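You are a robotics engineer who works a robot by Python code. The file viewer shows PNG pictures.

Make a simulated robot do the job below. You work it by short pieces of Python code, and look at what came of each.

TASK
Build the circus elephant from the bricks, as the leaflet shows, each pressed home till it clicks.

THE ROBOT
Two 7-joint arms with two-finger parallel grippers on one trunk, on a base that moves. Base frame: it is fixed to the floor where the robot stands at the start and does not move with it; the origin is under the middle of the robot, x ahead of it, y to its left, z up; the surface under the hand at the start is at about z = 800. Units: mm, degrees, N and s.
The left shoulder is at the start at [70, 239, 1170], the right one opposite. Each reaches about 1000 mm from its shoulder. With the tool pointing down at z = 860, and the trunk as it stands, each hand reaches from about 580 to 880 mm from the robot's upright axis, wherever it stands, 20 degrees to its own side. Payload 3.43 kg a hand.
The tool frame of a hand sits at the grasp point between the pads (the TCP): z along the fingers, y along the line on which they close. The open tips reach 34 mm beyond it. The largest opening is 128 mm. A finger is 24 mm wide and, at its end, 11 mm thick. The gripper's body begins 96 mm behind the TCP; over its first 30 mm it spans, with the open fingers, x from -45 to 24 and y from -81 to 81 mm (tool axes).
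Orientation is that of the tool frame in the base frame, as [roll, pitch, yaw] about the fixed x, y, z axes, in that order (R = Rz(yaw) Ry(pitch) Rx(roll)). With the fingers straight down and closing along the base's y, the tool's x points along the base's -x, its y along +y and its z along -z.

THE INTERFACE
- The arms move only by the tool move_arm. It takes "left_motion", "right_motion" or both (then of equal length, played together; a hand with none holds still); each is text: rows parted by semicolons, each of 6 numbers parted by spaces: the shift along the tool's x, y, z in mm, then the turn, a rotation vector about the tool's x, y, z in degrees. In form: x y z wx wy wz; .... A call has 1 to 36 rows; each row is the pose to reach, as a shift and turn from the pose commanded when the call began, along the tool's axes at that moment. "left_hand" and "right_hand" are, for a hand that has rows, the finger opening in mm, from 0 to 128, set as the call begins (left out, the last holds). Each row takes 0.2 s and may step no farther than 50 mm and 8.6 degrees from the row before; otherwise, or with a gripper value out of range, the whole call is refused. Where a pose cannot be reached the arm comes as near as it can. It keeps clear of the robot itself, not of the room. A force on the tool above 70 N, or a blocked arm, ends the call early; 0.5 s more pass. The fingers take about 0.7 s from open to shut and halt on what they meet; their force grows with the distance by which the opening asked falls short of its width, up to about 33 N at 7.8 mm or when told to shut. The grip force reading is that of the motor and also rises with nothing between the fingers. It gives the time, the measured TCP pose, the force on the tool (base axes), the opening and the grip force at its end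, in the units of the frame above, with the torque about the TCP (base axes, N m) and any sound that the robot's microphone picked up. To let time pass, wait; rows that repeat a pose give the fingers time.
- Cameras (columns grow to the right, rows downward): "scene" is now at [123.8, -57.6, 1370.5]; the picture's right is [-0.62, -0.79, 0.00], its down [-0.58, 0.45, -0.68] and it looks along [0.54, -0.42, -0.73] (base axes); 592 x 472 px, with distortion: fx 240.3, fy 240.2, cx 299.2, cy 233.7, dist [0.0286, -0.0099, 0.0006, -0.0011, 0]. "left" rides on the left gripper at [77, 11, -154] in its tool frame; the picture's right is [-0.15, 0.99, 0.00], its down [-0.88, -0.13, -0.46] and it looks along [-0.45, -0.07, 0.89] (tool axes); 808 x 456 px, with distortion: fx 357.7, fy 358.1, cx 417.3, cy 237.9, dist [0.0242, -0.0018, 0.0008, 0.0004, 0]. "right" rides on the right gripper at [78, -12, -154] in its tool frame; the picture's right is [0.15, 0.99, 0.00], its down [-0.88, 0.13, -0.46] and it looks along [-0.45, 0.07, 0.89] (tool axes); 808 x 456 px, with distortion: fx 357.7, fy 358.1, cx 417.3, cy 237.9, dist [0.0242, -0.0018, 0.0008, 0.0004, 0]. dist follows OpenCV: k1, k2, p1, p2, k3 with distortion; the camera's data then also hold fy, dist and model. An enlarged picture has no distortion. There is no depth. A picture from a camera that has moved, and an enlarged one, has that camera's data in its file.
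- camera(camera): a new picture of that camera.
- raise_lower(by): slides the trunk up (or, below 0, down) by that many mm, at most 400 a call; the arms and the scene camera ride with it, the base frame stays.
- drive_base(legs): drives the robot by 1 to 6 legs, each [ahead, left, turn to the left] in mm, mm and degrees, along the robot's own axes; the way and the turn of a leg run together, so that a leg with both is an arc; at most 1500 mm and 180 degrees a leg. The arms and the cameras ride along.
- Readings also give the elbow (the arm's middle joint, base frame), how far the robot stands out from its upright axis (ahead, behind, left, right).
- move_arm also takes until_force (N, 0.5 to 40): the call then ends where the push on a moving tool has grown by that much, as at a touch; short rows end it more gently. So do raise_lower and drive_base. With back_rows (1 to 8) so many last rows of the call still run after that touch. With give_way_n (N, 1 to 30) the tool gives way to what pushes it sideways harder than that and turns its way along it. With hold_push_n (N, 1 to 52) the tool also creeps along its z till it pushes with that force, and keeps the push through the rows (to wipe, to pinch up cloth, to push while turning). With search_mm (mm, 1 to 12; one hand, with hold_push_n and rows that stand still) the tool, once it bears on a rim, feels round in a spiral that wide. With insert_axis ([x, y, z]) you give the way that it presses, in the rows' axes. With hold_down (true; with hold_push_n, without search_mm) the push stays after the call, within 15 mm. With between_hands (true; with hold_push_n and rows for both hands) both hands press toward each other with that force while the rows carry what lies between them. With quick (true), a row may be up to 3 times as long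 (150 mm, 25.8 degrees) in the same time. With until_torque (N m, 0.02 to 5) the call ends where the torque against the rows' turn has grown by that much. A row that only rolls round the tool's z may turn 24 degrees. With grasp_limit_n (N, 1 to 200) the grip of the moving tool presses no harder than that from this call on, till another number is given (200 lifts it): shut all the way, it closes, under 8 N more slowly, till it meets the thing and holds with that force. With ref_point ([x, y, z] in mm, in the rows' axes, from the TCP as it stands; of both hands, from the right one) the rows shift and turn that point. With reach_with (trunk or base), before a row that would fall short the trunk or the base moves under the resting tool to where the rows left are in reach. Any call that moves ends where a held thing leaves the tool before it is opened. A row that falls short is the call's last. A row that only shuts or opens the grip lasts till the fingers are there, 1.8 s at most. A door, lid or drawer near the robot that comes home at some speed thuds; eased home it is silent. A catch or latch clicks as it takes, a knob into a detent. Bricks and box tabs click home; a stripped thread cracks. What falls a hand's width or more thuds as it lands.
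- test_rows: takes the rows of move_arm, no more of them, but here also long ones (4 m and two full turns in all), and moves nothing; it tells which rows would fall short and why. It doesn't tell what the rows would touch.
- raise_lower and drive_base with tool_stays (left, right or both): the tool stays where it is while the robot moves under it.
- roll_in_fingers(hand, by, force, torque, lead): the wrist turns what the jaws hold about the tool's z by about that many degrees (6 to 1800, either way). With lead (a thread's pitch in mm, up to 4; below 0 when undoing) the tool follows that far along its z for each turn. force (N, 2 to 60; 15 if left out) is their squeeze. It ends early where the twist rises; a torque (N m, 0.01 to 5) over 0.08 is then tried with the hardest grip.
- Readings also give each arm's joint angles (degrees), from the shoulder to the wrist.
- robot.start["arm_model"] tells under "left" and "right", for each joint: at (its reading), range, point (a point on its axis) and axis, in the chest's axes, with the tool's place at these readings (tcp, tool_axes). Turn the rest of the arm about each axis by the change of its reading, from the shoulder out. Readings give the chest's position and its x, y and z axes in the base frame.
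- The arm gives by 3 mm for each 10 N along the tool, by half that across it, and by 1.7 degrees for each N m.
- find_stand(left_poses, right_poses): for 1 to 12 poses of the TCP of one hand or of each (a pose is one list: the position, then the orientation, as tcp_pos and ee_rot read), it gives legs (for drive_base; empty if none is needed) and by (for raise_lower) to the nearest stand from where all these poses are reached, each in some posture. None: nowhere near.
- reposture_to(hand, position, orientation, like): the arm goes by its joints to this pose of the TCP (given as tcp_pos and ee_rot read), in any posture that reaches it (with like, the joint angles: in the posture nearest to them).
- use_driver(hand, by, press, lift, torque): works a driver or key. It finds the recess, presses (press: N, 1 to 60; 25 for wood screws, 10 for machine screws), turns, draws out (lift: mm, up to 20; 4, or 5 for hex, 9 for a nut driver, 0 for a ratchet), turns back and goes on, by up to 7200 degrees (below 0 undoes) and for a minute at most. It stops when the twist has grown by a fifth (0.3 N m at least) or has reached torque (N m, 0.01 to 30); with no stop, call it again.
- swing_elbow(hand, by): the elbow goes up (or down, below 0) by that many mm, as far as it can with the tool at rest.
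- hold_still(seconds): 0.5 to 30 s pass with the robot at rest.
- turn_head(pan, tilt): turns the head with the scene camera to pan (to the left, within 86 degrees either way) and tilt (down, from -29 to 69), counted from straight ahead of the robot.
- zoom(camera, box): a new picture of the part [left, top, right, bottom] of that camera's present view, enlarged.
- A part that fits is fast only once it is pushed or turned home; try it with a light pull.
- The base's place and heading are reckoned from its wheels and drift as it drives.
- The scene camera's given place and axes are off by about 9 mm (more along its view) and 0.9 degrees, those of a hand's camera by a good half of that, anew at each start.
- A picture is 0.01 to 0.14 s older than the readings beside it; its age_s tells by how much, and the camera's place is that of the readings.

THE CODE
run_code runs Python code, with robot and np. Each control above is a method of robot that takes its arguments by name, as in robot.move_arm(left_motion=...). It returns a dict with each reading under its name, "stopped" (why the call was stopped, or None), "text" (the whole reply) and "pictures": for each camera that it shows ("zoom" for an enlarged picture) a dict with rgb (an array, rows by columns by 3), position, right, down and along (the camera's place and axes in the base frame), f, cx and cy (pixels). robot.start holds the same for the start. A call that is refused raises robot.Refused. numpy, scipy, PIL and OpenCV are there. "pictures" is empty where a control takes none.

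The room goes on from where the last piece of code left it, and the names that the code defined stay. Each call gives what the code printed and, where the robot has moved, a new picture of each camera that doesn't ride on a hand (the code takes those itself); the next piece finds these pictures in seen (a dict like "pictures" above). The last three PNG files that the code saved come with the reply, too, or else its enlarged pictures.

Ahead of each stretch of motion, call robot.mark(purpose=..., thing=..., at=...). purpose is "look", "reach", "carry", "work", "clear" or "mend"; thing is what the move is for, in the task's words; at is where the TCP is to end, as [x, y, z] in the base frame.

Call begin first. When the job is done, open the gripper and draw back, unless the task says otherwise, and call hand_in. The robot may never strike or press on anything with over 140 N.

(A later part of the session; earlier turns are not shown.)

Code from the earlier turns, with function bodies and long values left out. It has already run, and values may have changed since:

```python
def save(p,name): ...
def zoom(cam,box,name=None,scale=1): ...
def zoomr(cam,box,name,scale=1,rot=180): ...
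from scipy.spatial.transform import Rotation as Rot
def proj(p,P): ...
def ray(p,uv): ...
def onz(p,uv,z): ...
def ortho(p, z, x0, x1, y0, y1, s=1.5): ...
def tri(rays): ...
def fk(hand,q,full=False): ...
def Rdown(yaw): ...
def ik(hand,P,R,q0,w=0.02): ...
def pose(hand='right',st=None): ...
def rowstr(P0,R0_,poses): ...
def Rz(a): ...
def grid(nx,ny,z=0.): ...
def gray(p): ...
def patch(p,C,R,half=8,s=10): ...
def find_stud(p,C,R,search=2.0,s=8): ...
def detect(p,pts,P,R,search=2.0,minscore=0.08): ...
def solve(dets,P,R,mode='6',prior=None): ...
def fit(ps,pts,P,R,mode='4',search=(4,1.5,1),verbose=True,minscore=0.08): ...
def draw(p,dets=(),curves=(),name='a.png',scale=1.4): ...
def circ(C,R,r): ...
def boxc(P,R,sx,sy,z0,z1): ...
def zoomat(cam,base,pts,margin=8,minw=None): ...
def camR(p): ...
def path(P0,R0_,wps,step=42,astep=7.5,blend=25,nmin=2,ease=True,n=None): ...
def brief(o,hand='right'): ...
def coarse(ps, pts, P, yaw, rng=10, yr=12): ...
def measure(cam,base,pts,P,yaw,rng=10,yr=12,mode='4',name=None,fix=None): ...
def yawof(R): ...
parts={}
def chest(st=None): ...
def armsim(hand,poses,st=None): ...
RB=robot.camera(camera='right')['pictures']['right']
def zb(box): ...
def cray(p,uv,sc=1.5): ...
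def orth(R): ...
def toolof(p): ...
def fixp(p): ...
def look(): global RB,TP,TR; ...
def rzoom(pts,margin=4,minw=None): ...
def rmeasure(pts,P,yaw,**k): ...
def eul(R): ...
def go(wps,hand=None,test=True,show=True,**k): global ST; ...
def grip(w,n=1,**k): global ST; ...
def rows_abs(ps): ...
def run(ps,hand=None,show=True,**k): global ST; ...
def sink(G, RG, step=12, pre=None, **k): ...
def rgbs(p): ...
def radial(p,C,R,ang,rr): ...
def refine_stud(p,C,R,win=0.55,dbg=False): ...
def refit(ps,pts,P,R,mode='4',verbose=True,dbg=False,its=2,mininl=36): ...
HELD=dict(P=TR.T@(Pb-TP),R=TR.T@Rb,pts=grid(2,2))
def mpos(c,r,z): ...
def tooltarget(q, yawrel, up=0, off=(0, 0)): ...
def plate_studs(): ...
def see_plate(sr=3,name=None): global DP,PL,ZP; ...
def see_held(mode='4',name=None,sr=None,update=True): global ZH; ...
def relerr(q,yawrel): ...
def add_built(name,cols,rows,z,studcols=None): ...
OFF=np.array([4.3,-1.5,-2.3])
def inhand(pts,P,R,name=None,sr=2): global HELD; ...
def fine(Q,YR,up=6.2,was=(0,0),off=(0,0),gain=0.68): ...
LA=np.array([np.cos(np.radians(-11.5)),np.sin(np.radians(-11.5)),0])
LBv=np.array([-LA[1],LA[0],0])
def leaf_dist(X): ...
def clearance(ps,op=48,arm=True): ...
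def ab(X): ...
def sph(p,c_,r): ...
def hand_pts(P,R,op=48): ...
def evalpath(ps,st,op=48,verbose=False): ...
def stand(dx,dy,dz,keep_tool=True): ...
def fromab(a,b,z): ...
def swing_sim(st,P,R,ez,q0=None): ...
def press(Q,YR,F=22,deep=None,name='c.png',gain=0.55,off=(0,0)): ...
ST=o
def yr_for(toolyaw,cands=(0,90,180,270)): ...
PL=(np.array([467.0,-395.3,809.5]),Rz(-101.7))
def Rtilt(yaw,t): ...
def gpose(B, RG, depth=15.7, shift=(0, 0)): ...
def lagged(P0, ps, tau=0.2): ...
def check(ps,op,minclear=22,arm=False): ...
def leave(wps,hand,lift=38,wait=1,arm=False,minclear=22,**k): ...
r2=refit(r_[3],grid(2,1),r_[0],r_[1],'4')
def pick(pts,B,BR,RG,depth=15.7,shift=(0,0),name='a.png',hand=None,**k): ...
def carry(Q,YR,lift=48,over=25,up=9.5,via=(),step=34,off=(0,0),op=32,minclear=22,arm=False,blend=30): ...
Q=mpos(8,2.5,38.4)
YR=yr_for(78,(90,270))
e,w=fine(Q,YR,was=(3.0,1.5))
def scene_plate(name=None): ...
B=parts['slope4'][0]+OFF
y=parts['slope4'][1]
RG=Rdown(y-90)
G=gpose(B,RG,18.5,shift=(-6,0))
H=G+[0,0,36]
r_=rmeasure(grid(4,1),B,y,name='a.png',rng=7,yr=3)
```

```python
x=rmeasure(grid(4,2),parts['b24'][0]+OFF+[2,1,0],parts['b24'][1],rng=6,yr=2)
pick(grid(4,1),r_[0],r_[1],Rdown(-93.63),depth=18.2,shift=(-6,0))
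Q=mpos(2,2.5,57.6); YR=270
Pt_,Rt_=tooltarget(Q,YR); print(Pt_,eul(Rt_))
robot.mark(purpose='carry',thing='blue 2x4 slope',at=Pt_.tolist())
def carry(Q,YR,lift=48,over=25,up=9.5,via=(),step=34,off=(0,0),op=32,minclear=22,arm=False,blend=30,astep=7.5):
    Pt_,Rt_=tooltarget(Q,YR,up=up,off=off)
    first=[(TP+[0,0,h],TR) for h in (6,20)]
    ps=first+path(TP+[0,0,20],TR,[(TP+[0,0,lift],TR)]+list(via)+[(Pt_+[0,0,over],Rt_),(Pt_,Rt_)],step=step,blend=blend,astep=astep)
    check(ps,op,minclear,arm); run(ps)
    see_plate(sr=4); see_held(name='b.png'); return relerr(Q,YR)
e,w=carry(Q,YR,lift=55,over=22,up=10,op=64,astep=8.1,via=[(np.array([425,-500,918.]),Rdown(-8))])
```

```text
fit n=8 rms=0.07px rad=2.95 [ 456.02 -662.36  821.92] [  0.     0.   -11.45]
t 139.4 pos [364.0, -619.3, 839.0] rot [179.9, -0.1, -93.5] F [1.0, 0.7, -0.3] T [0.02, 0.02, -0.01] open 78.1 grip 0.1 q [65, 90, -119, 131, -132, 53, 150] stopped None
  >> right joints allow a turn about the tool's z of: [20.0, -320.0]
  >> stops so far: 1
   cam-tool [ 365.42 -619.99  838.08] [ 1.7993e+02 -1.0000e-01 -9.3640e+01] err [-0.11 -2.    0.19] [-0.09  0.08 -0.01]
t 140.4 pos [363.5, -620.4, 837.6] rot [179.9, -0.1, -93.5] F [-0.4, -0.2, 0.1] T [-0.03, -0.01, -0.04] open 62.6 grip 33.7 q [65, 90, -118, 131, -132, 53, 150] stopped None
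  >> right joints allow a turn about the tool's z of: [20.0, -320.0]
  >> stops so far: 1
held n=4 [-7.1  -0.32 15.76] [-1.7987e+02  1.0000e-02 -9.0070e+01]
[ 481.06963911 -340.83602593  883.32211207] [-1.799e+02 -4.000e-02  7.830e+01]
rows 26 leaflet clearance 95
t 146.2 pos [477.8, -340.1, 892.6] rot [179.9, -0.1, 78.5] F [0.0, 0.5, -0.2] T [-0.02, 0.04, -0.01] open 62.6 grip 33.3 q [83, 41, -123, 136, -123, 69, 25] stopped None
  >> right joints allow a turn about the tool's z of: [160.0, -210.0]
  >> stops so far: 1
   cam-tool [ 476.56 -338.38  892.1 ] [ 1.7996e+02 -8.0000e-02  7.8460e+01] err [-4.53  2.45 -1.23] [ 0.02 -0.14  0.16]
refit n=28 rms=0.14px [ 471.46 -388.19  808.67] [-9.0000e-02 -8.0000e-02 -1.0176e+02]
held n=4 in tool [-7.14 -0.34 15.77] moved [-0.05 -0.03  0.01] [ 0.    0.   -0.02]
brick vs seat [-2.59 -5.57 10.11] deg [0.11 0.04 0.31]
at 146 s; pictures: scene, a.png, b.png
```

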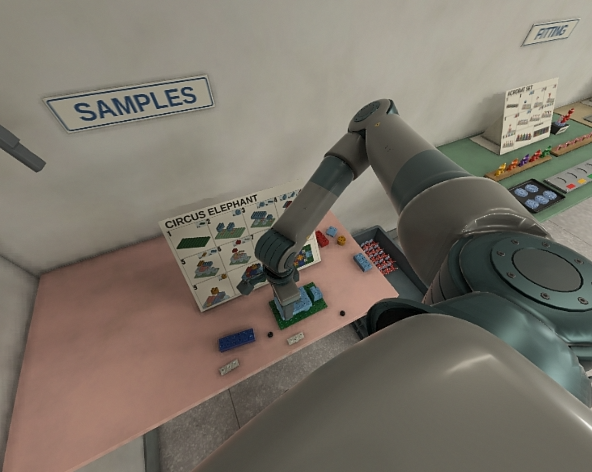

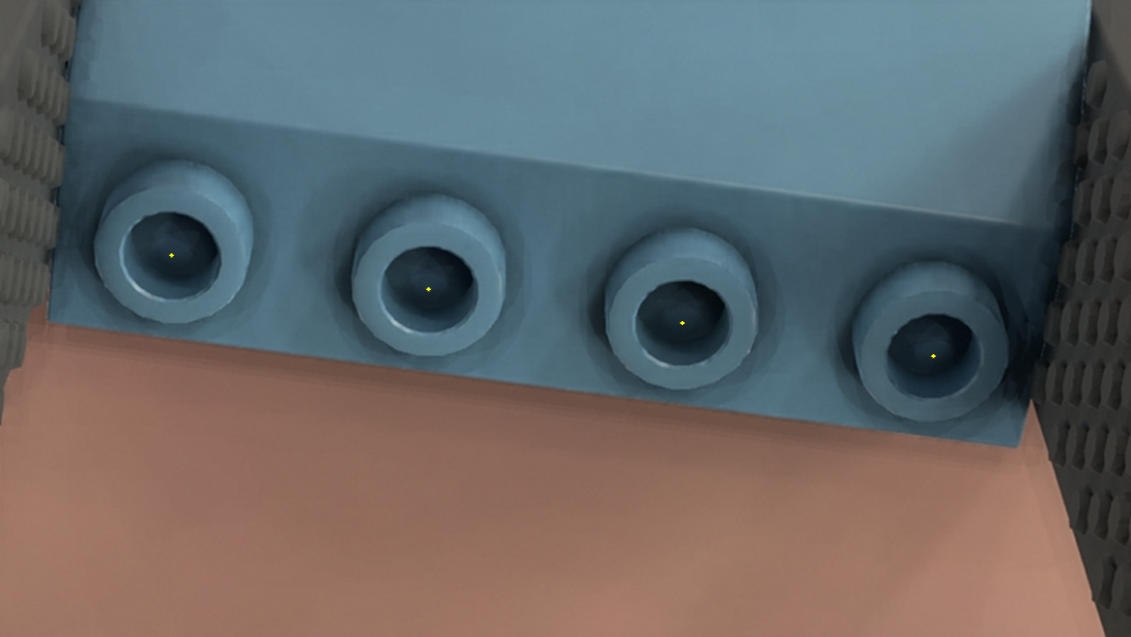

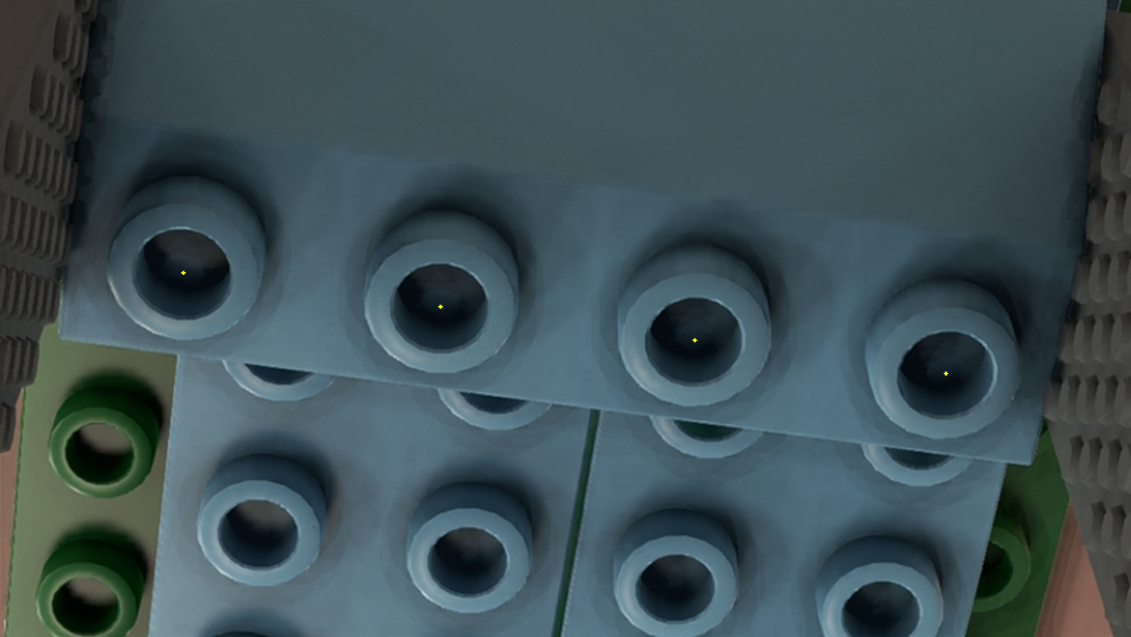

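```python
e,w=fine(Q,YR,was=(-1.5,-4.5),up=6.5)
if np.hypot(*e[:2])<1.6:
    robot.mark(purpose='work',thing='blue 2x4 slope, press home',at=tooltarget(Q,YR)[0].tolist())
    print(press(Q,YR,F=30,gain=0.7))
```

```text
brick vs seat [-2.59 -5.57 10.11] deg [0.11 0.04 0.31]
t 147.3 pos [483.3, -342.9, 889.4] rot [180.0, 0.0, 78.4] F [0.1, 0.3, 0.6] T [-0.04, -0.02, 0.04] open 62.6 grip 33.0 q [84, 41, -124, 135, -122, 68, 24] stopped None
  >> right joints allow a turn about the tool's z of: [160.0, -210.0]
  >> stops so far: 1
   cam-tool [ 481.86 -340.57  888.59] [ 1.799e+02 -9.000e-02  7.834e+01] err [0.61 1.08 0.11] [ 0.01 -0.13  0.06]
refit n=29 rms=0.18px [ 471.34 -387.63  808.93] [-0.000e+00  3.000e-02 -1.018e+02]
held n=4 in tool [-7.14 -0.34 15.77] moved [-0.    0.    0.01] [ 0.  0. -0.]
brick vs seat [-1.13  0.38  6.26] deg [ 0.09 -0.07  0.22]
brick vs seat [-1.13  0.38  6.26] deg [ 0.09 -0.07  0.22]
t 149.9 pos [484.3, -342.3, 883.0] rot [-179.9, 0.1, 78.1] F [0.3, 0.3, -1.4] T [-0.05, -0.03, -0.02] open 62.6 grip 33.1 q [83, 41, -124, 135, -123, 68, 24] stopped stopped in row 10 (right hand): the force on the tool changed by as much as was asked; the commanded pose now lies on the row's line, as far along as the tool got
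  >> right joints allow a turn about the tool's z of: [180.0, -210.0]
  >> heard: click
  >> stops so far: 1
  >> stopped in row 10 (right hand): the force on the tool changed by as much as was asked; the commanded pose now lies on the row's line, as far along as the tool got
   cam-tool [ 481.22 -342.27  882.12] [-1.7995e+02  2.0000e-02  7.8130e+01] err [-0.25 -0.97 16.28] [-0.14  0.12 -0.05]
refit n=29 rms=0.16px [ 470.37 -388.16  809.86] [-2.600e-01  3.000e-02 -1.019e+02]
held n=4 in tool [-7.33 -0.73 14.87] moved [-0.19 -0.39 -0.91] [-0.   -0.   -0.05]
brick vs seat [ 0.16  0.15 -0.22] deg [ 0.2  -0.18  0.17]
True
at 150 s; pictures: scene, c.png
```

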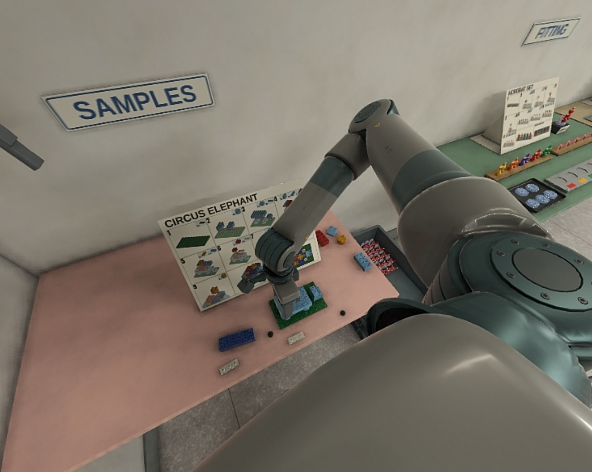

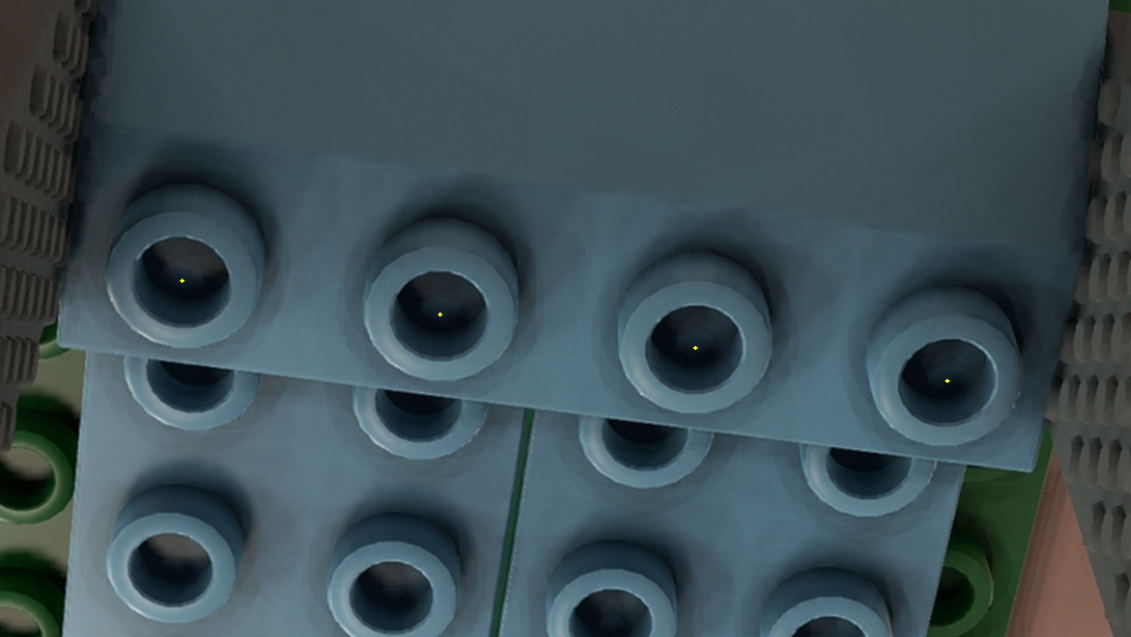

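```python
add_built('rump',[1,2],range(1,5),57.6,studcols=[2])
B,y=parts['red24']; B=B+[0,1.5,0]; RG=Rtilt(y+90,9); G=gpose(B,RG,16.5); H=G+[0,0,34]
robot.mark(purpose='reach',thing='red 2x4 brick',at=G.tolist())
wps=[(fromab(-85,20,925),Rtilt(80,4)),(fromab(-20,-65,905),RG),(H+[0,0,10]-LA*14-LBv*4,RG),(H,RG)]
leave(wps,hand=78,wait=2,step=34,blend=40,arm=True)
r_=rmeasure(grid(4,2),B,y,name='a.png',rng=7,yr=3); print('in tool',np.round(TR.T@(r_[0]-TP),2))
save(RB,'b.png'); zoom('scene',[240,160,400,288],'c.png',1.6)
res,a=evalpath([(TP,TR),(gpose(r_[0],RG,16.5),RG)],ST,op=78,verbose=True)
```

```text
rows 19 leaflet clearance 29 forearm 68 wall 221
t 154.7 pos [624.0, -621.6, 871.0] rot [-179.8, -9.0, 84.0] F [-0.2, 0.7, -0.6] T [-0.01, 0.01, -0.02] open 77.6 grip 0.0 q [85, 68, -118, 97, -88, 52, -58] stopped None
  >> right joints allow a turn about the tool's z of: [230.0, -110.0]
  >> stops so far: 1
   cam-tool [ 622.96 -619.29  871.69] [-179.81   -8.98   84.  ] err [ 0.58  0.95 -1.58] [-0.    0.19 -0.25]
fit n=8 rms=0.11px rad=2.94 [ 622.07 -615.11  822.32] [ 0.    0.   -5.73]
in tool [-3.69 -1.16 49.4 ]
[[  37   30]
 [  66   57]
 [ 220  221]
 [   0    0]
 [1293 1279]] [  81.   66. -119.   94.  -88.   48.  -59.]
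at 155 s; pictures: scene, a.png, b.png, c.png
```

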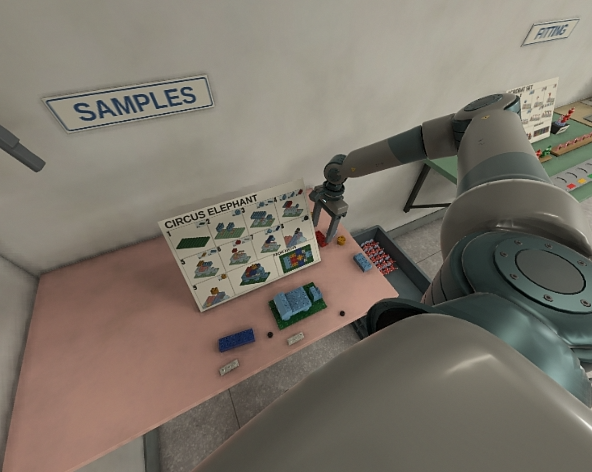

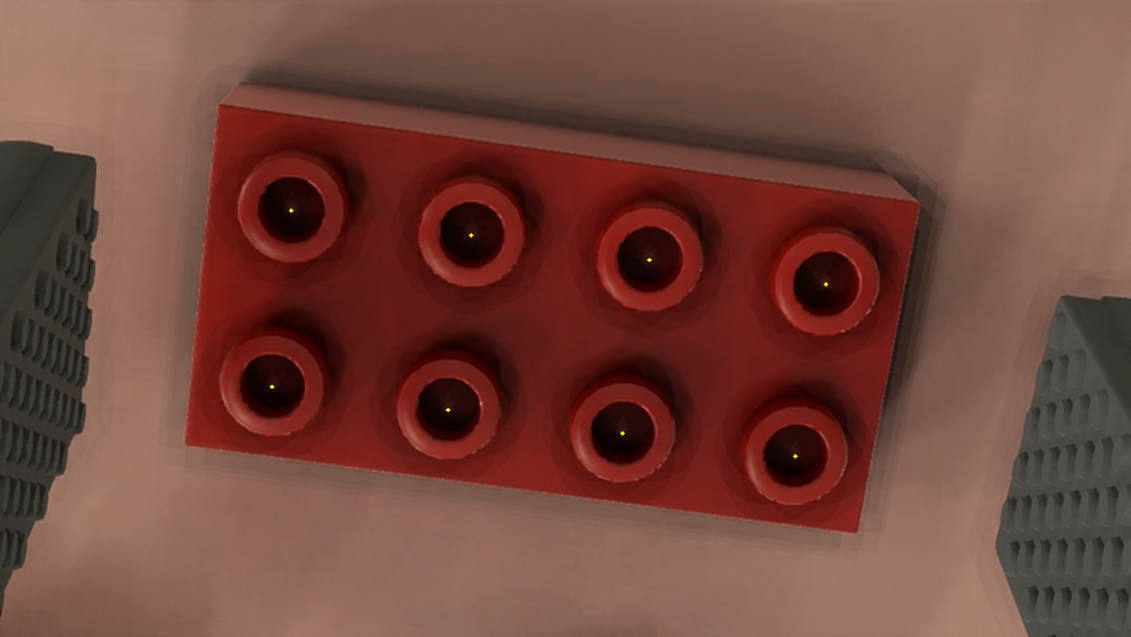

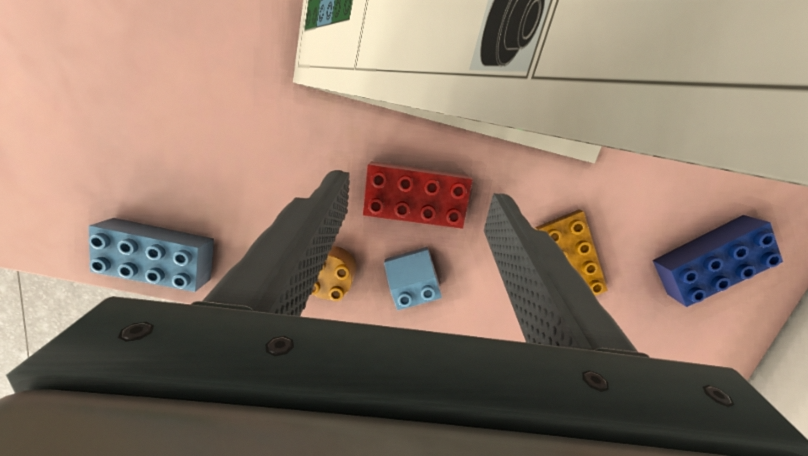

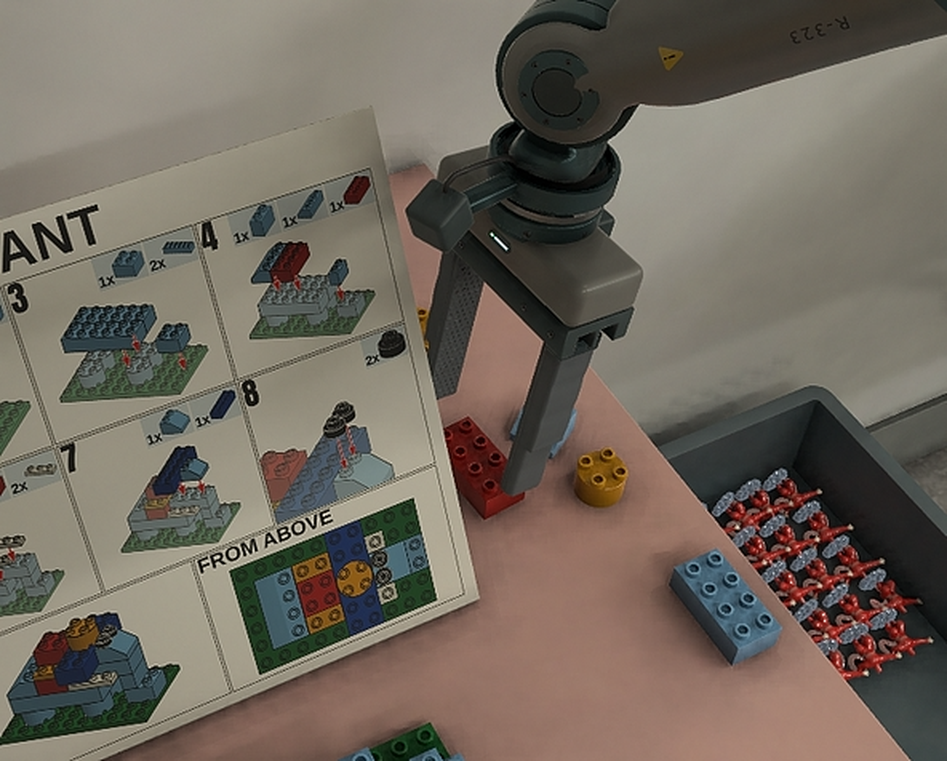

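```python
pick(grid(4,2),r_[0],r_[1],Rtilt(84.27,9),depth=16.2)
Q=mpos(3.5,2.5,57.6); YR=yr_for(78,(90,270))
robot.mark(purpose='carry',thing='red 2x4 brick',at=tooltarget(Q,YR)[0].tolist())
e,w=carry(Q,YR,lift=52,over=24,up=11,op=64,step=36,blend=40,off=(4.5,0),arm=True,via=[(fromab(-30,-70,912),TR),(fromab(-115,40,922),Rtilt(80,9))])
e,w=fine(Q,YR,was=(4.5,0),off=(0.6,0),up=6.6,gain=0.8)
```

```text
t 156.2 pos [624.1, -623.2, 840.8] rot [-179.8, -9.1, 84.5] F [0.1, 0.0, -0.5] T [0.02, 0.04, 0.04] open 77.6 grip 0.0 q [82, 66, -120, 94, -87, 48, -60] stopped None
  >> right joints allow a turn about the tool's z of: [230.0, -110.0]
  >> stops so far: 1
   cam-tool [ 622.08 -621.95  840.62] [-179.71   -9.04   84.49] err [ 0.53 -1.55  0.92] [0.07 0.28 0.27]
t 157.2 pos [623.8, -622.8, 841.0] rot [-180.0, -8.9, 84.6] F [0.0, 0.2, 1.3] T [-0.01, 0.0, 0.03] open 62.5 grip 33.2 q [82, 67, -120, 95, -88, 48, -59] stopped None
  >> right joints allow a turn about the tool's z of: [230.0, -110.0]
  >> stops so far: 1
held n=8 [ 3.16 -0.39 19.1 ] [1.7116e+02 1.0000e-02 9.0110e+01]
rows 15 leaflet clearance 32 forearm 59 wall 220
t 160.7 pos [473.9, -384.0, 898.1] rot [-179.6, -9.2, 77.9] F [0.3, 0.3, -0.2] T [0.01, 0.01, 0.02] open 62.5 grip 32.7 q [80, 57, -119, 138, -125, 62, 11] stopped None
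  >> right joints allow a turn about the tool's z of: [170.0, -200.0]
  >> stops so far: 1
   cam-tool [ 471.74 -382.94  897.18] [-179.68   -9.08   78.01] err [-0.53  0.1   0.33] [ 0.21  0.02 -0.15]
refit n=27 rms=0.16px [ 471.47 -387.45  808.75] [-4.0000e-02 -2.4000e-01 -1.0203e+02]
held n=8 in tool [ 3.12 -0.38 19.16] moved [-0.04  0.01  0.06] [-0.    0.    0.01]
brick vs seat [ 5.73 -1.22 12.45] deg [-0.29  0.47 -0.02]
brick vs seat [ 5.73 -1.22 12.45] deg [-0.29  0.47 -0.02]
t 161.7 pos [475.8, -380.9, 891.6] rot [180.0, -8.8, 78.0] F [0.0, -0.6, -0.1] T [0.01, -0.01, -0.02] open 62.5 grip 33.0 q [78, 56, -118, 138, -126, 62, 12] stopped None
  >> right joints allow a turn about the tool's z of: [170.0, -200.0]
  >> stops so far: 1
   cam-tool [ 473.57 -378.92  891.19] [-179.97   -9.     78.1 ] err [-0.1  -0.63 -0.15] [ 0.2  -0.15  0.03]
refit n=31 rms=0.20px [ 472.02 -387.19  808.53] [-1.2000e-01 -7.0000e-02 -1.0202e+02]
held n=8 in tool [ 3.11 -0.38 19.16] moved [-0.  0.  0.] [ 0. -0. -0.]
brick vs seat [ 1.59 -0.75  6.64] deg [0.09 0.23 0.01]
at 162 s; pictures: scene, a.png, b.png
```

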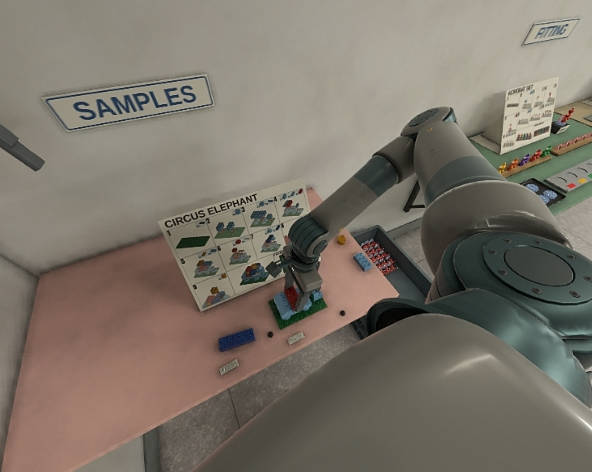

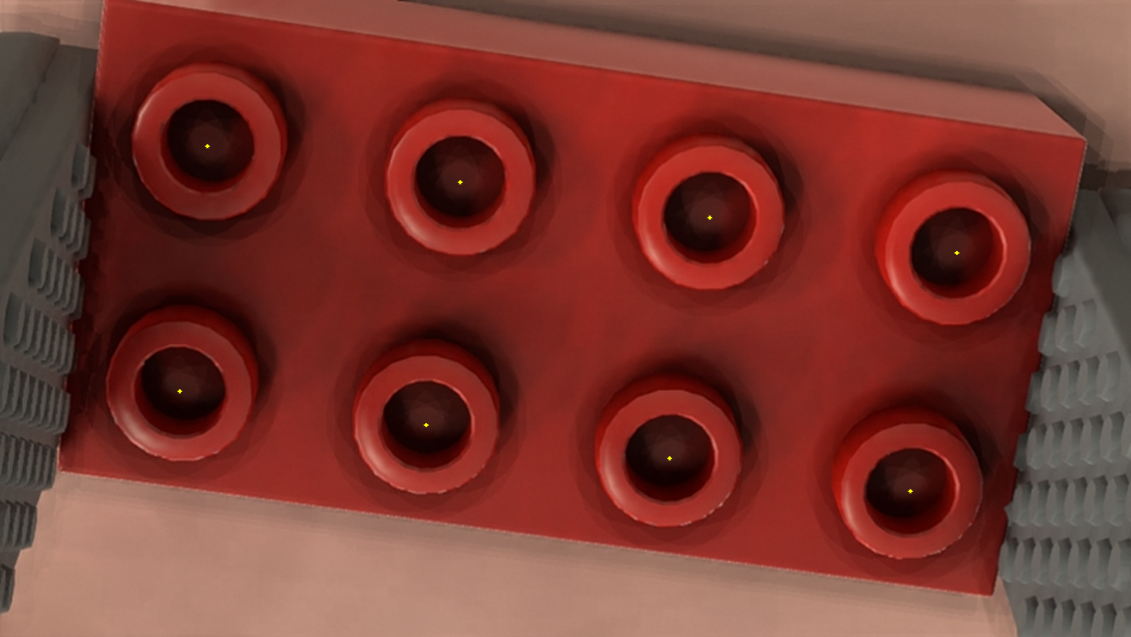

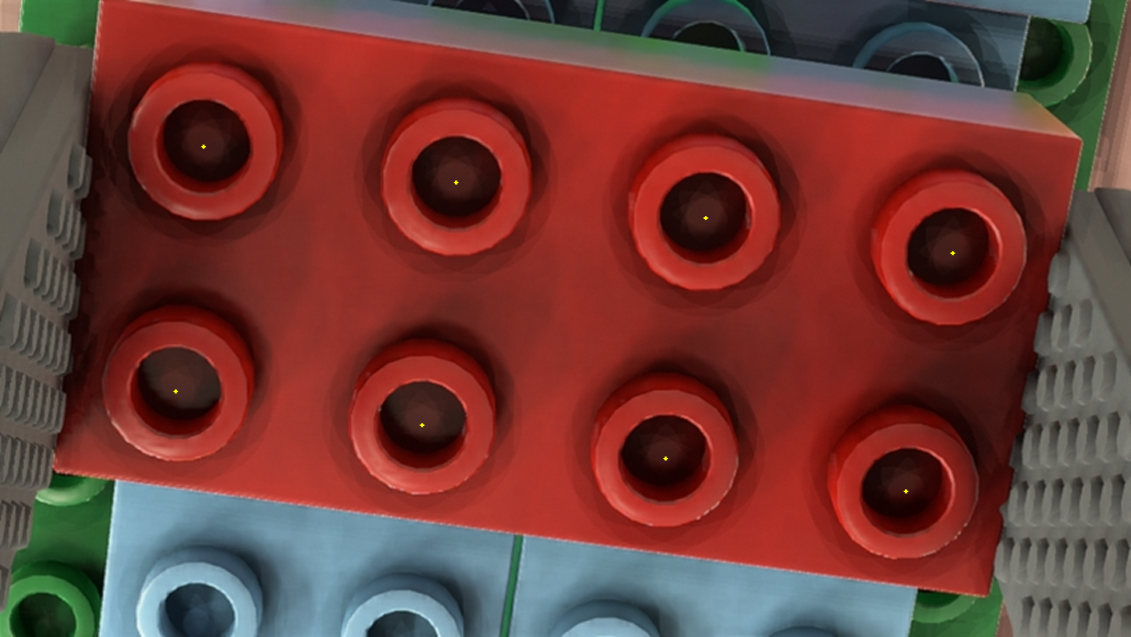

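```python
def press(Q,YR,F=22,deep=None,name='c.png',gain=0.7,off=(0,0)):
    e,w=relerr(Q,YR); deep=deep or F*0.45+4
    big=np.hypot(*(e[:2]-off))>1.2
    off=np.array(off)+(e[:2]-off)*(1-gain)
    Pq_,Rq_=tooltarget(Q,YR,off=off)
    Rm=Rot.from_rotvec(Rot.from_matrix(Rq_@TR.T).as_rotvec()*min(gain,0.7)).as_matrix()@TR
    def tt(up): return PL[0]+PL[1]@(Q+[off[0],off[1],up])-Rm@HELD['P'],Rm
    ups=[max(e[2]-0.5,min(e[2],5.8))]+([5.6] if (e[2]>8 or big) else [])+list(np.arange(3.5,-deep-0.6,-2.5))
    o=run([tt(up) for up in ups],until_force=F)
    see_plate(); see_held(name=name,sr=1.5); relerr(Q,YR)
    return 'click' in o['text']
robot.mark(purpose='work',thing='red 2x4 brick, press home',at=tooltarget(Q,YR)[0].tolist())
print(press(Q,YR,F=30,gain=0.9))
```

```text
brick vs seat [ 1.59 -0.75  6.64] deg [0.09 0.23 0.01]
t 164.3 pos [477.5, -378.9, 885.8] rot [180.0, -8.7, 78.0] F [0.3, 0.7, 0.9] T [0.06, -0.04, 0.0] open 62.5 grip 33.2 q [78, 55, -119, 137, -127, 62, 13] stopped stopped in row 11 (right hand): the force on the tool changed by as much as was asked; the commanded pose now lies on the row's line, as far along as the tool got
  >> right joints allow a turn about the tool's z of: [170.0, -200.0]
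  >> heard: click
  >> stops so far: 1
  >> stopped in row 11 (right hand): the force on the tool changed by as much as was asked; the commanded pose now lies on the row's line, as far along as the tool got
   cam-tool [ 475.55 -376.63  885.63] [-180.     -8.86   78.1 ] err [ 1.05  0.99 17.56] [ 0.   -0.09  0.  ]
refit n=31 rms=0.19px [ 472.82 -386.36  809.78] [-1.3000e-01 -4.0000e-02 -1.0204e+02]
held n=8 in tool [ 3.1  -0.36 18.81] moved [-0.02  0.02 -0.35] [ 0.01 -0.   -0.04]
brick vs seat [0.   0.13 0.15] deg [0.12 0.05 0.07]
True
at 164 s; pictures: scene, c.png
```

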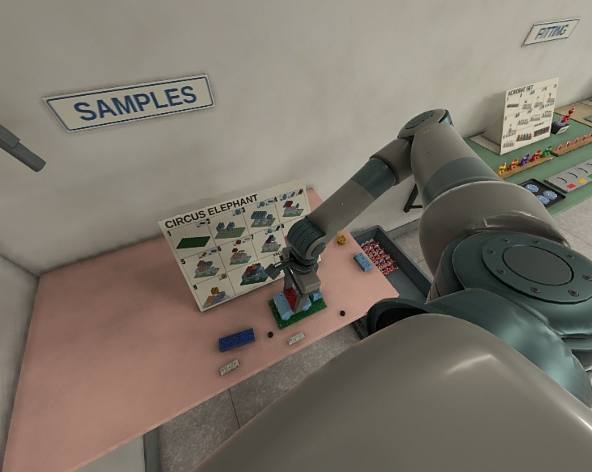

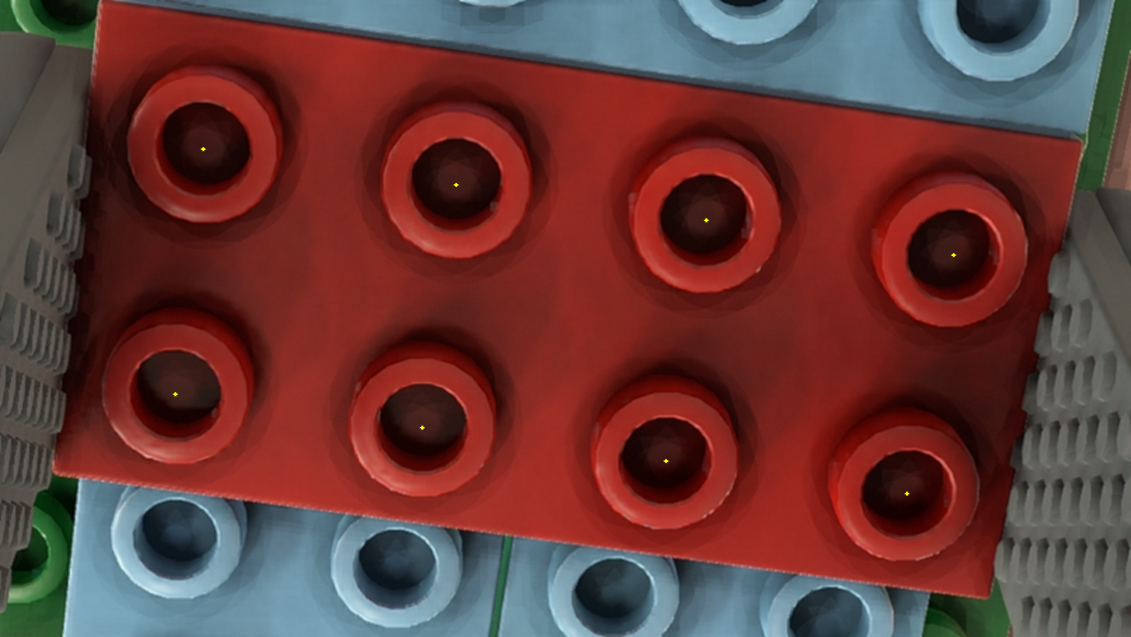

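```python
add_built('red24',[3,4],range(1,5),57.6)
B,y=parts['oplate']; B=np.array([734,-658,809.3]); RG=Rdown(y+90); G=gpose(B,RG,9.0); H=G+[0,0,36]
robot.mark(purpose='reach',thing='orange 2x4 plate',at=G.tolist())
wps=[(fromab(-90,-20,925),Rtilt(68,6)),(fromab(-10,-160,920),Rtilt(48,2)),(fromab(185,-165,905),RG),(H+[0,0,14]-LBv*14+LA*4,RG),(H,RG)]
leave(wps,hand=78,wait=2,step=38,blend=45,arm=True)
r_=rmeasure(grid(4,2),B,y,name='a.png',rng=7,yr=3); r2=refit(r_[3],grid(4,2),r_[0],r_[1]); print('in tool',np.round(TR.T@(r2[0]-TP),2))
save(RB,'b.png'); zoom('scene',[240,130,400,258],'c.png',1.6)
res,a=evalpath([(TP,TR),(gpose(r2[0],RG,9),RG)],ST,op=78,verbose=True)
```

```text
rows 24 leaflet clearance 33 forearm 35 wall 73
t 169.9 pos [733.5, -659.4, 871.1] rot [179.8, 0.4, 25.9] F [-0.4, -0.2, 0.4] T [-0.01, -0.02, 0.03] open 78.4 grip 0.1 q [84, 55, -117, 75, -85, 59, -6] stopped None
  >> right joints allow a turn about the tool's z of: [180.0, -160.0]
  >> stops so far: 1
   cam-tool [ 734.12 -655.66  870.22] [179.82   0.36  25.85] err [ 0.12  2.34 -0.08] [-0.32  0.24 -0.1 ]
fit n=8 rms=0.03px rad=3.00 [ 734.56 -656.09  808.99] [  0.     0.   -64.03]
refit n=8 rms=0.04px [ 734.63 -656.05  808.86] [  0.   0. -64.]
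in tool [ 0.68  0.38 61.36]
[[  31   40]
 [  33   21]
 [  75   75]
 [   0    0]
 [1281 1260]] [  80.   52. -117.   70.  -83.   55.   -9.]
at 170 s; pictures: scene, a.png, b.png, c.png
```

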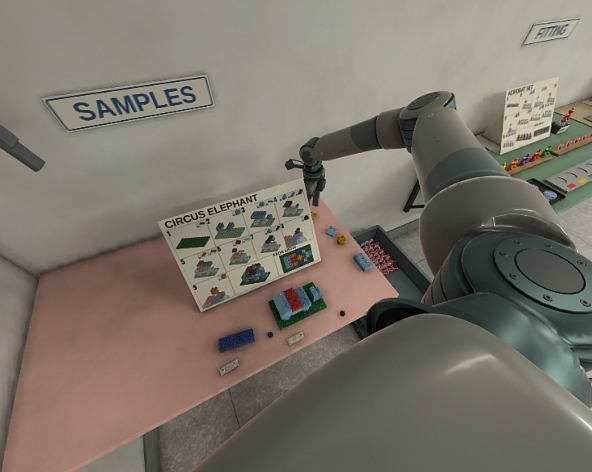

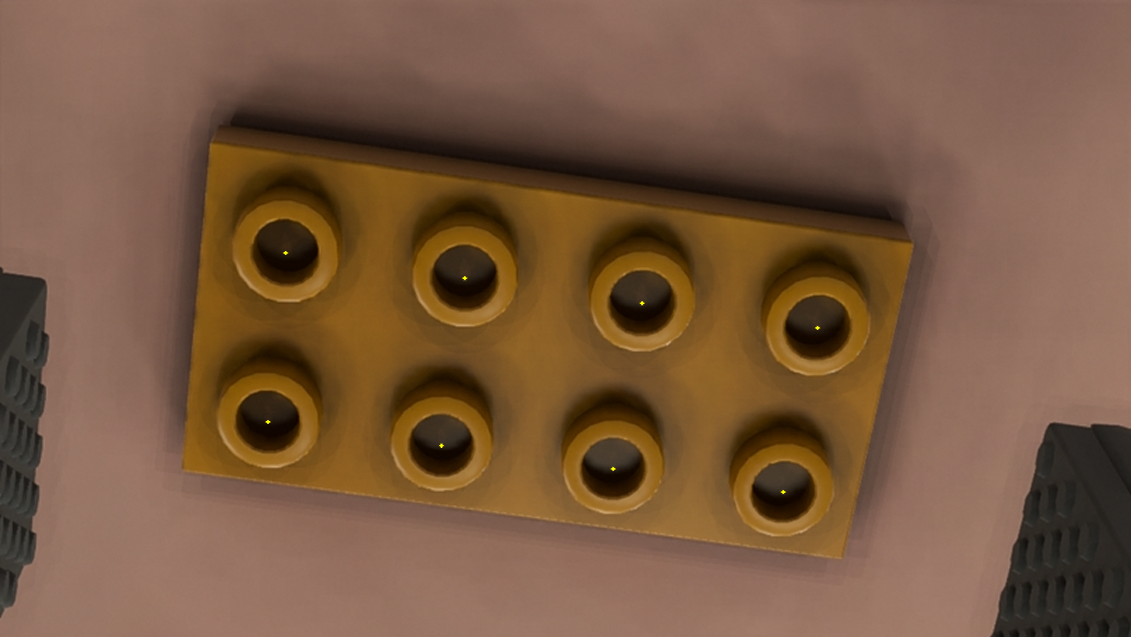

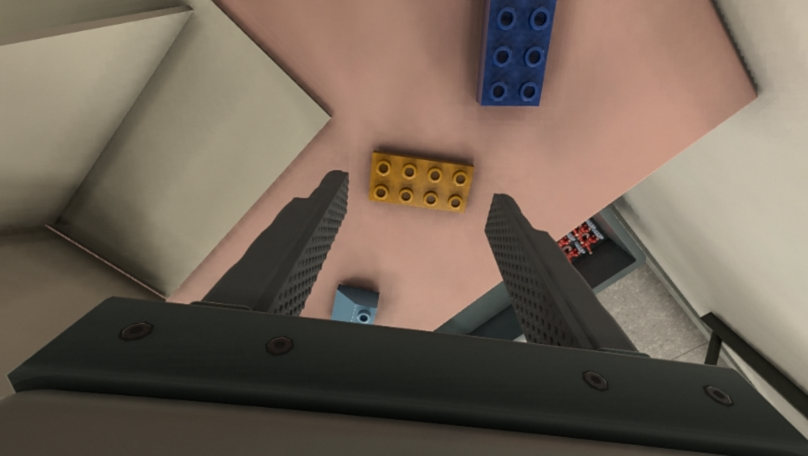

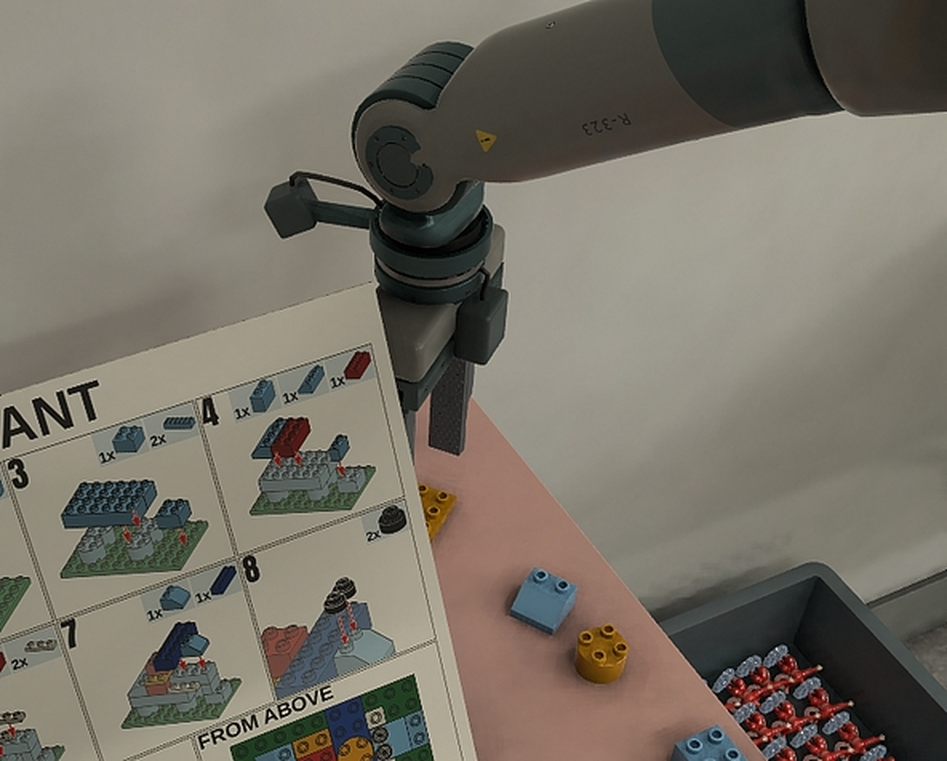

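```python
RG=Rdown(26.0); G=gpose(r2[0],RG,8.8)
sink(G,RG,step=10)
r_=rmeasure(grid(4,2),r2[0],-64,name='a.png',rng=4,yr=2); r2=refit(r_[3],grid(4,2),r_[0],r_[1]); t_=TR.T@(r2[0]-TP); print('in tool',np.round(t_,2),'tips over table',round(t_[2]+10.9-34,2))
```

```text
t 171.4 pos [735.1, -660.6, 833.5] rot [-179.8, 0.0, 26.3] F [-0.3, -1.3, -0.5] T [-0.01, -0.02, -0.06] open 78.4 grip 0.0 q [80, 53, -116, 70, -84, 55, -9] stopped None
  >> right joints allow a turn about the tool's z of: [180.0, -160.0]
  >> stops so far: 1
   cam-tool [ 734.7  -657.17  833.37] [-179.79    0.     26.37] err [ 0.07 -1.12 -0.69] [0.19 0.1  0.37]
fit n=8 rms=0.08px rad=3.02 [ 733.25 -656.3   808.65] [  0.   0. -64.]
refit n=8 rms=0.09px [ 733.35 -656.23  808.6 ] [  0.     0.   -63.97]
in tool [-0.79 -1.35 24.78] tips over table 1.68
at 171 s; pictures: scene, a.png
```

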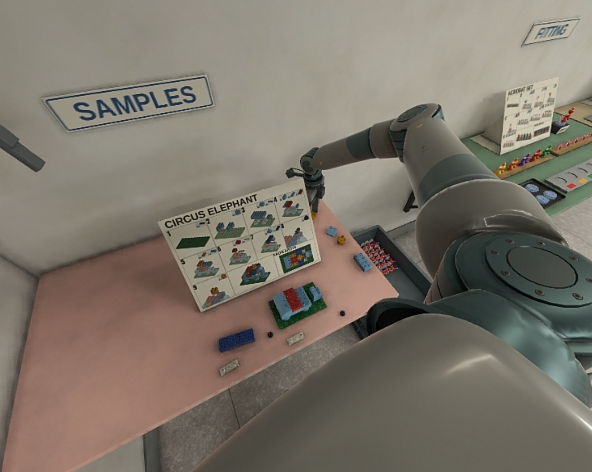

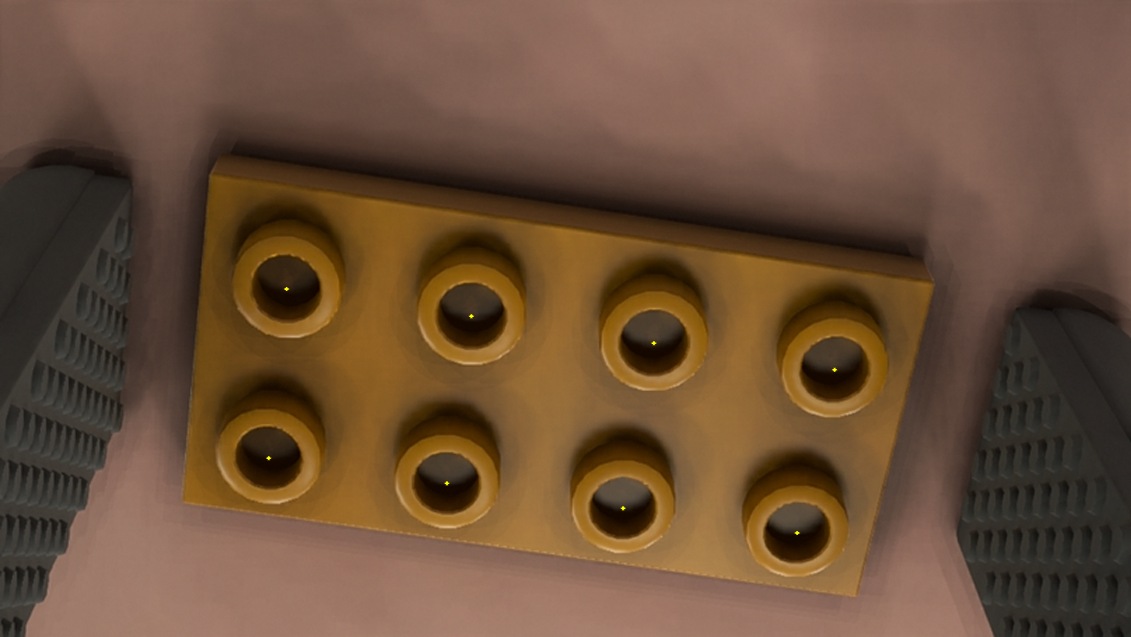

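```python
grip(0); inhand(grid(4,2),r2[0],r2[1],'a.png',sr=3)
Q=mpos(3.5,2.5,64.0); YR=yr_for(78,(90,270))
robot.mark(purpose='carry',thing='orange 2x4 plate',at=tooltarget(Q,YR)[0].tolist())
e,w=carry(Q,YR,lift=48,over=22,up=10,op=64,step=38,blend=40,arm=True,via=[(fromab(190,-165,895),TR),(fromab(0,-160,915),Rdown(48)),(fromab(-105,10,930),Rdown(72))])
if np.hypot(*e[:2])>1.8: e,w=fine(Q,YR,gain=0.85)
```

```text
t 172.3 pos [735.0, -660.8, 833.3] rot [-180.0, 0.1, 26.5] F [0.5, -0.3, 1.5] T [0.05, 0.0, -0.01] open 62.7 grip 33.0 q [80, 53, -117, 70, -84, 55, -9] stopped None
  >> right joints allow a turn about the tool's z of: [180.0, -160.0]
  >> stops so far: 1
held n=8 [-0.86 -0.36 24.65] [1.799e+02 8.000e-02 9.027e+01]
rows 21 leaflet clearance 34 forearm 24 wall 75
t 177.0 pos [478.0, -371.2, 908.8] rot [-179.6, 0.0, 77.9] F [-0.3, 0.2, -1.4] T [0.0, 0.06, -0.01] open 62.6 grip 33.3 q [82, 48, -118, 138, -120, 72, 18] stopped None
  >> right joints allow a turn about the tool's z of: [170.0, -200.0]
  >> stops so far: 1
   cam-tool [ 476.69 -370.24  908.67] [-1.7955e+02  3.0000e-02  7.7920e+01] err [-0.25 -0.27  0.26] [-0.04  0.26 -0.3 ]
refit n=28 rms=0.19px [ 472.27 -387.32  808.9 ] [-1.1000e-01 -1.0000e-01 -1.0196e+02]
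held n=8 in tool [-0.87 -0.37 24.59] moved [-0.01 -0.01 -0.06] [-0. -0. -0.]
brick vs seat [-0.6   0.08 11.21] deg [-0.26 -0.02 -0.38]
at 177 s; pictures: scene, a.png, b.png
```

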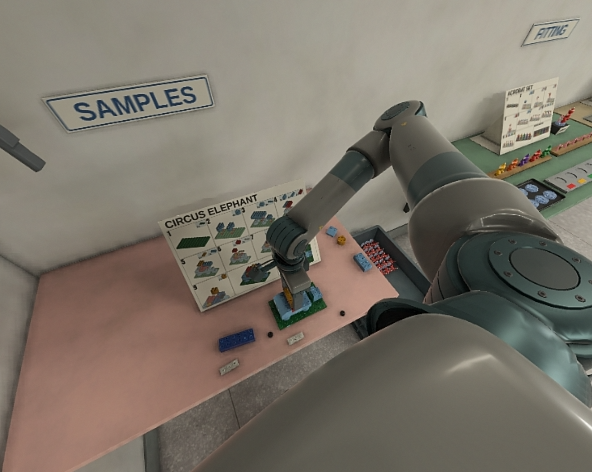

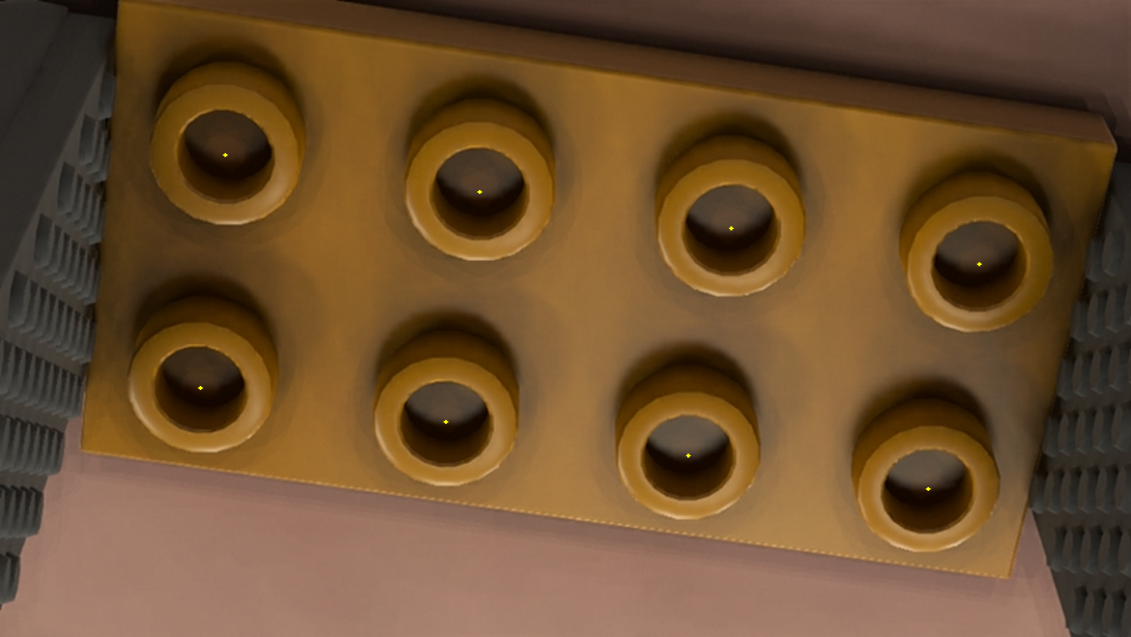

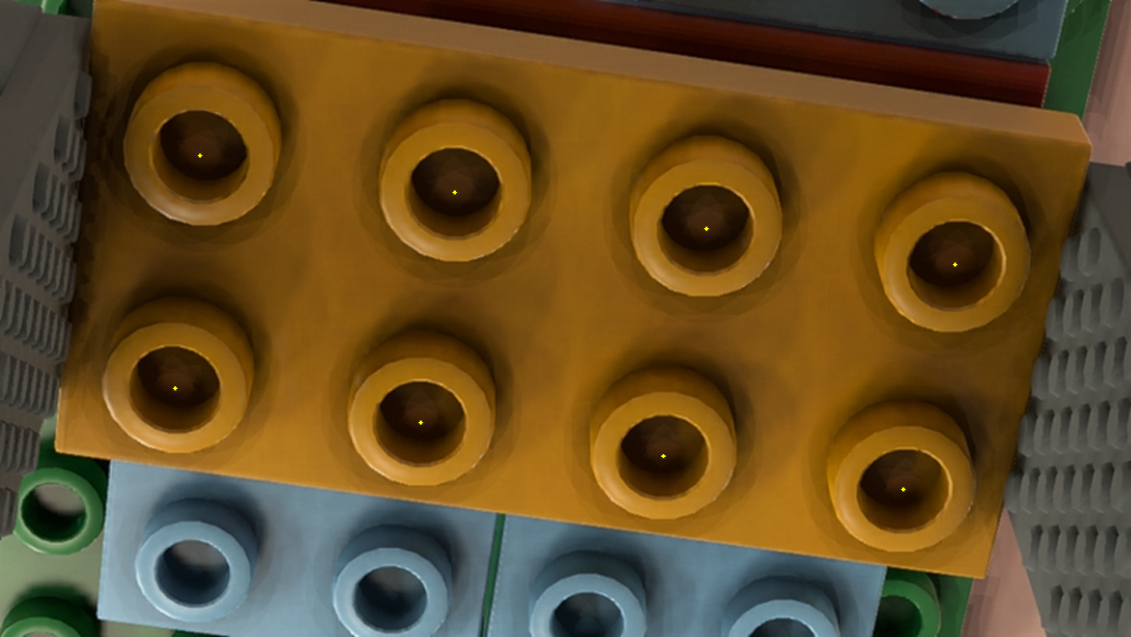

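```python
robot.mark(purpose='work',thing='orange 2x4 plate, press home',at=tooltarget(Q,YR)[0].tolist())
print(press(Q,YR,F=30,gain=0.7))
```

```text
brick vs seat [-0.6   0.08 11.21] deg [-0.26 -0.02 -0.38]
t 179.6 pos [478.6, -371.0, 897.7] rot [179.8, 0.1, 78.2] F [-0.3, 0.4, 2.6] T [-0.14, 0.01, -0.03] open 62.6 grip 32.8 q [80, 48, -118, 137, -122, 72, 18] stopped stopped in row 11 (right hand): the force on the tool changed by as much as was asked; the commanded pose now lies on the row's line, as far along as the tool got
  >> right joints allow a turn about the tool's z of: [170.0, -200.0]
  >> heard: click
  >> stops so far: 1
  >> stopped in row 11 (right hand): the force on the tool changed by as much as was asked; the commanded pose now lies on the row's line, as far along as the tool got
   cam-tool [ 477.08 -371.14  897.43] [1.7988e+02 1.0000e-02 7.8200e+01] err [ 0.67 -0.47 16.48] [-0.08 -0.38  0.01]
refit n=27 rms=0.16px [ 473.05 -387.61  808.99] [-5.0000e-02 -8.0000e-02 -1.0216e+02]
held n=8 in tool [-0.87 -0.36 24.52] moved [-0.    0.01 -0.07] [-0.    0.   -0.05]
brick vs seat [ 0.01  0.11 -0.05] deg [ 0.24 -0.03  0.15]
True
at 180 s; pictures: scene, c.png
```

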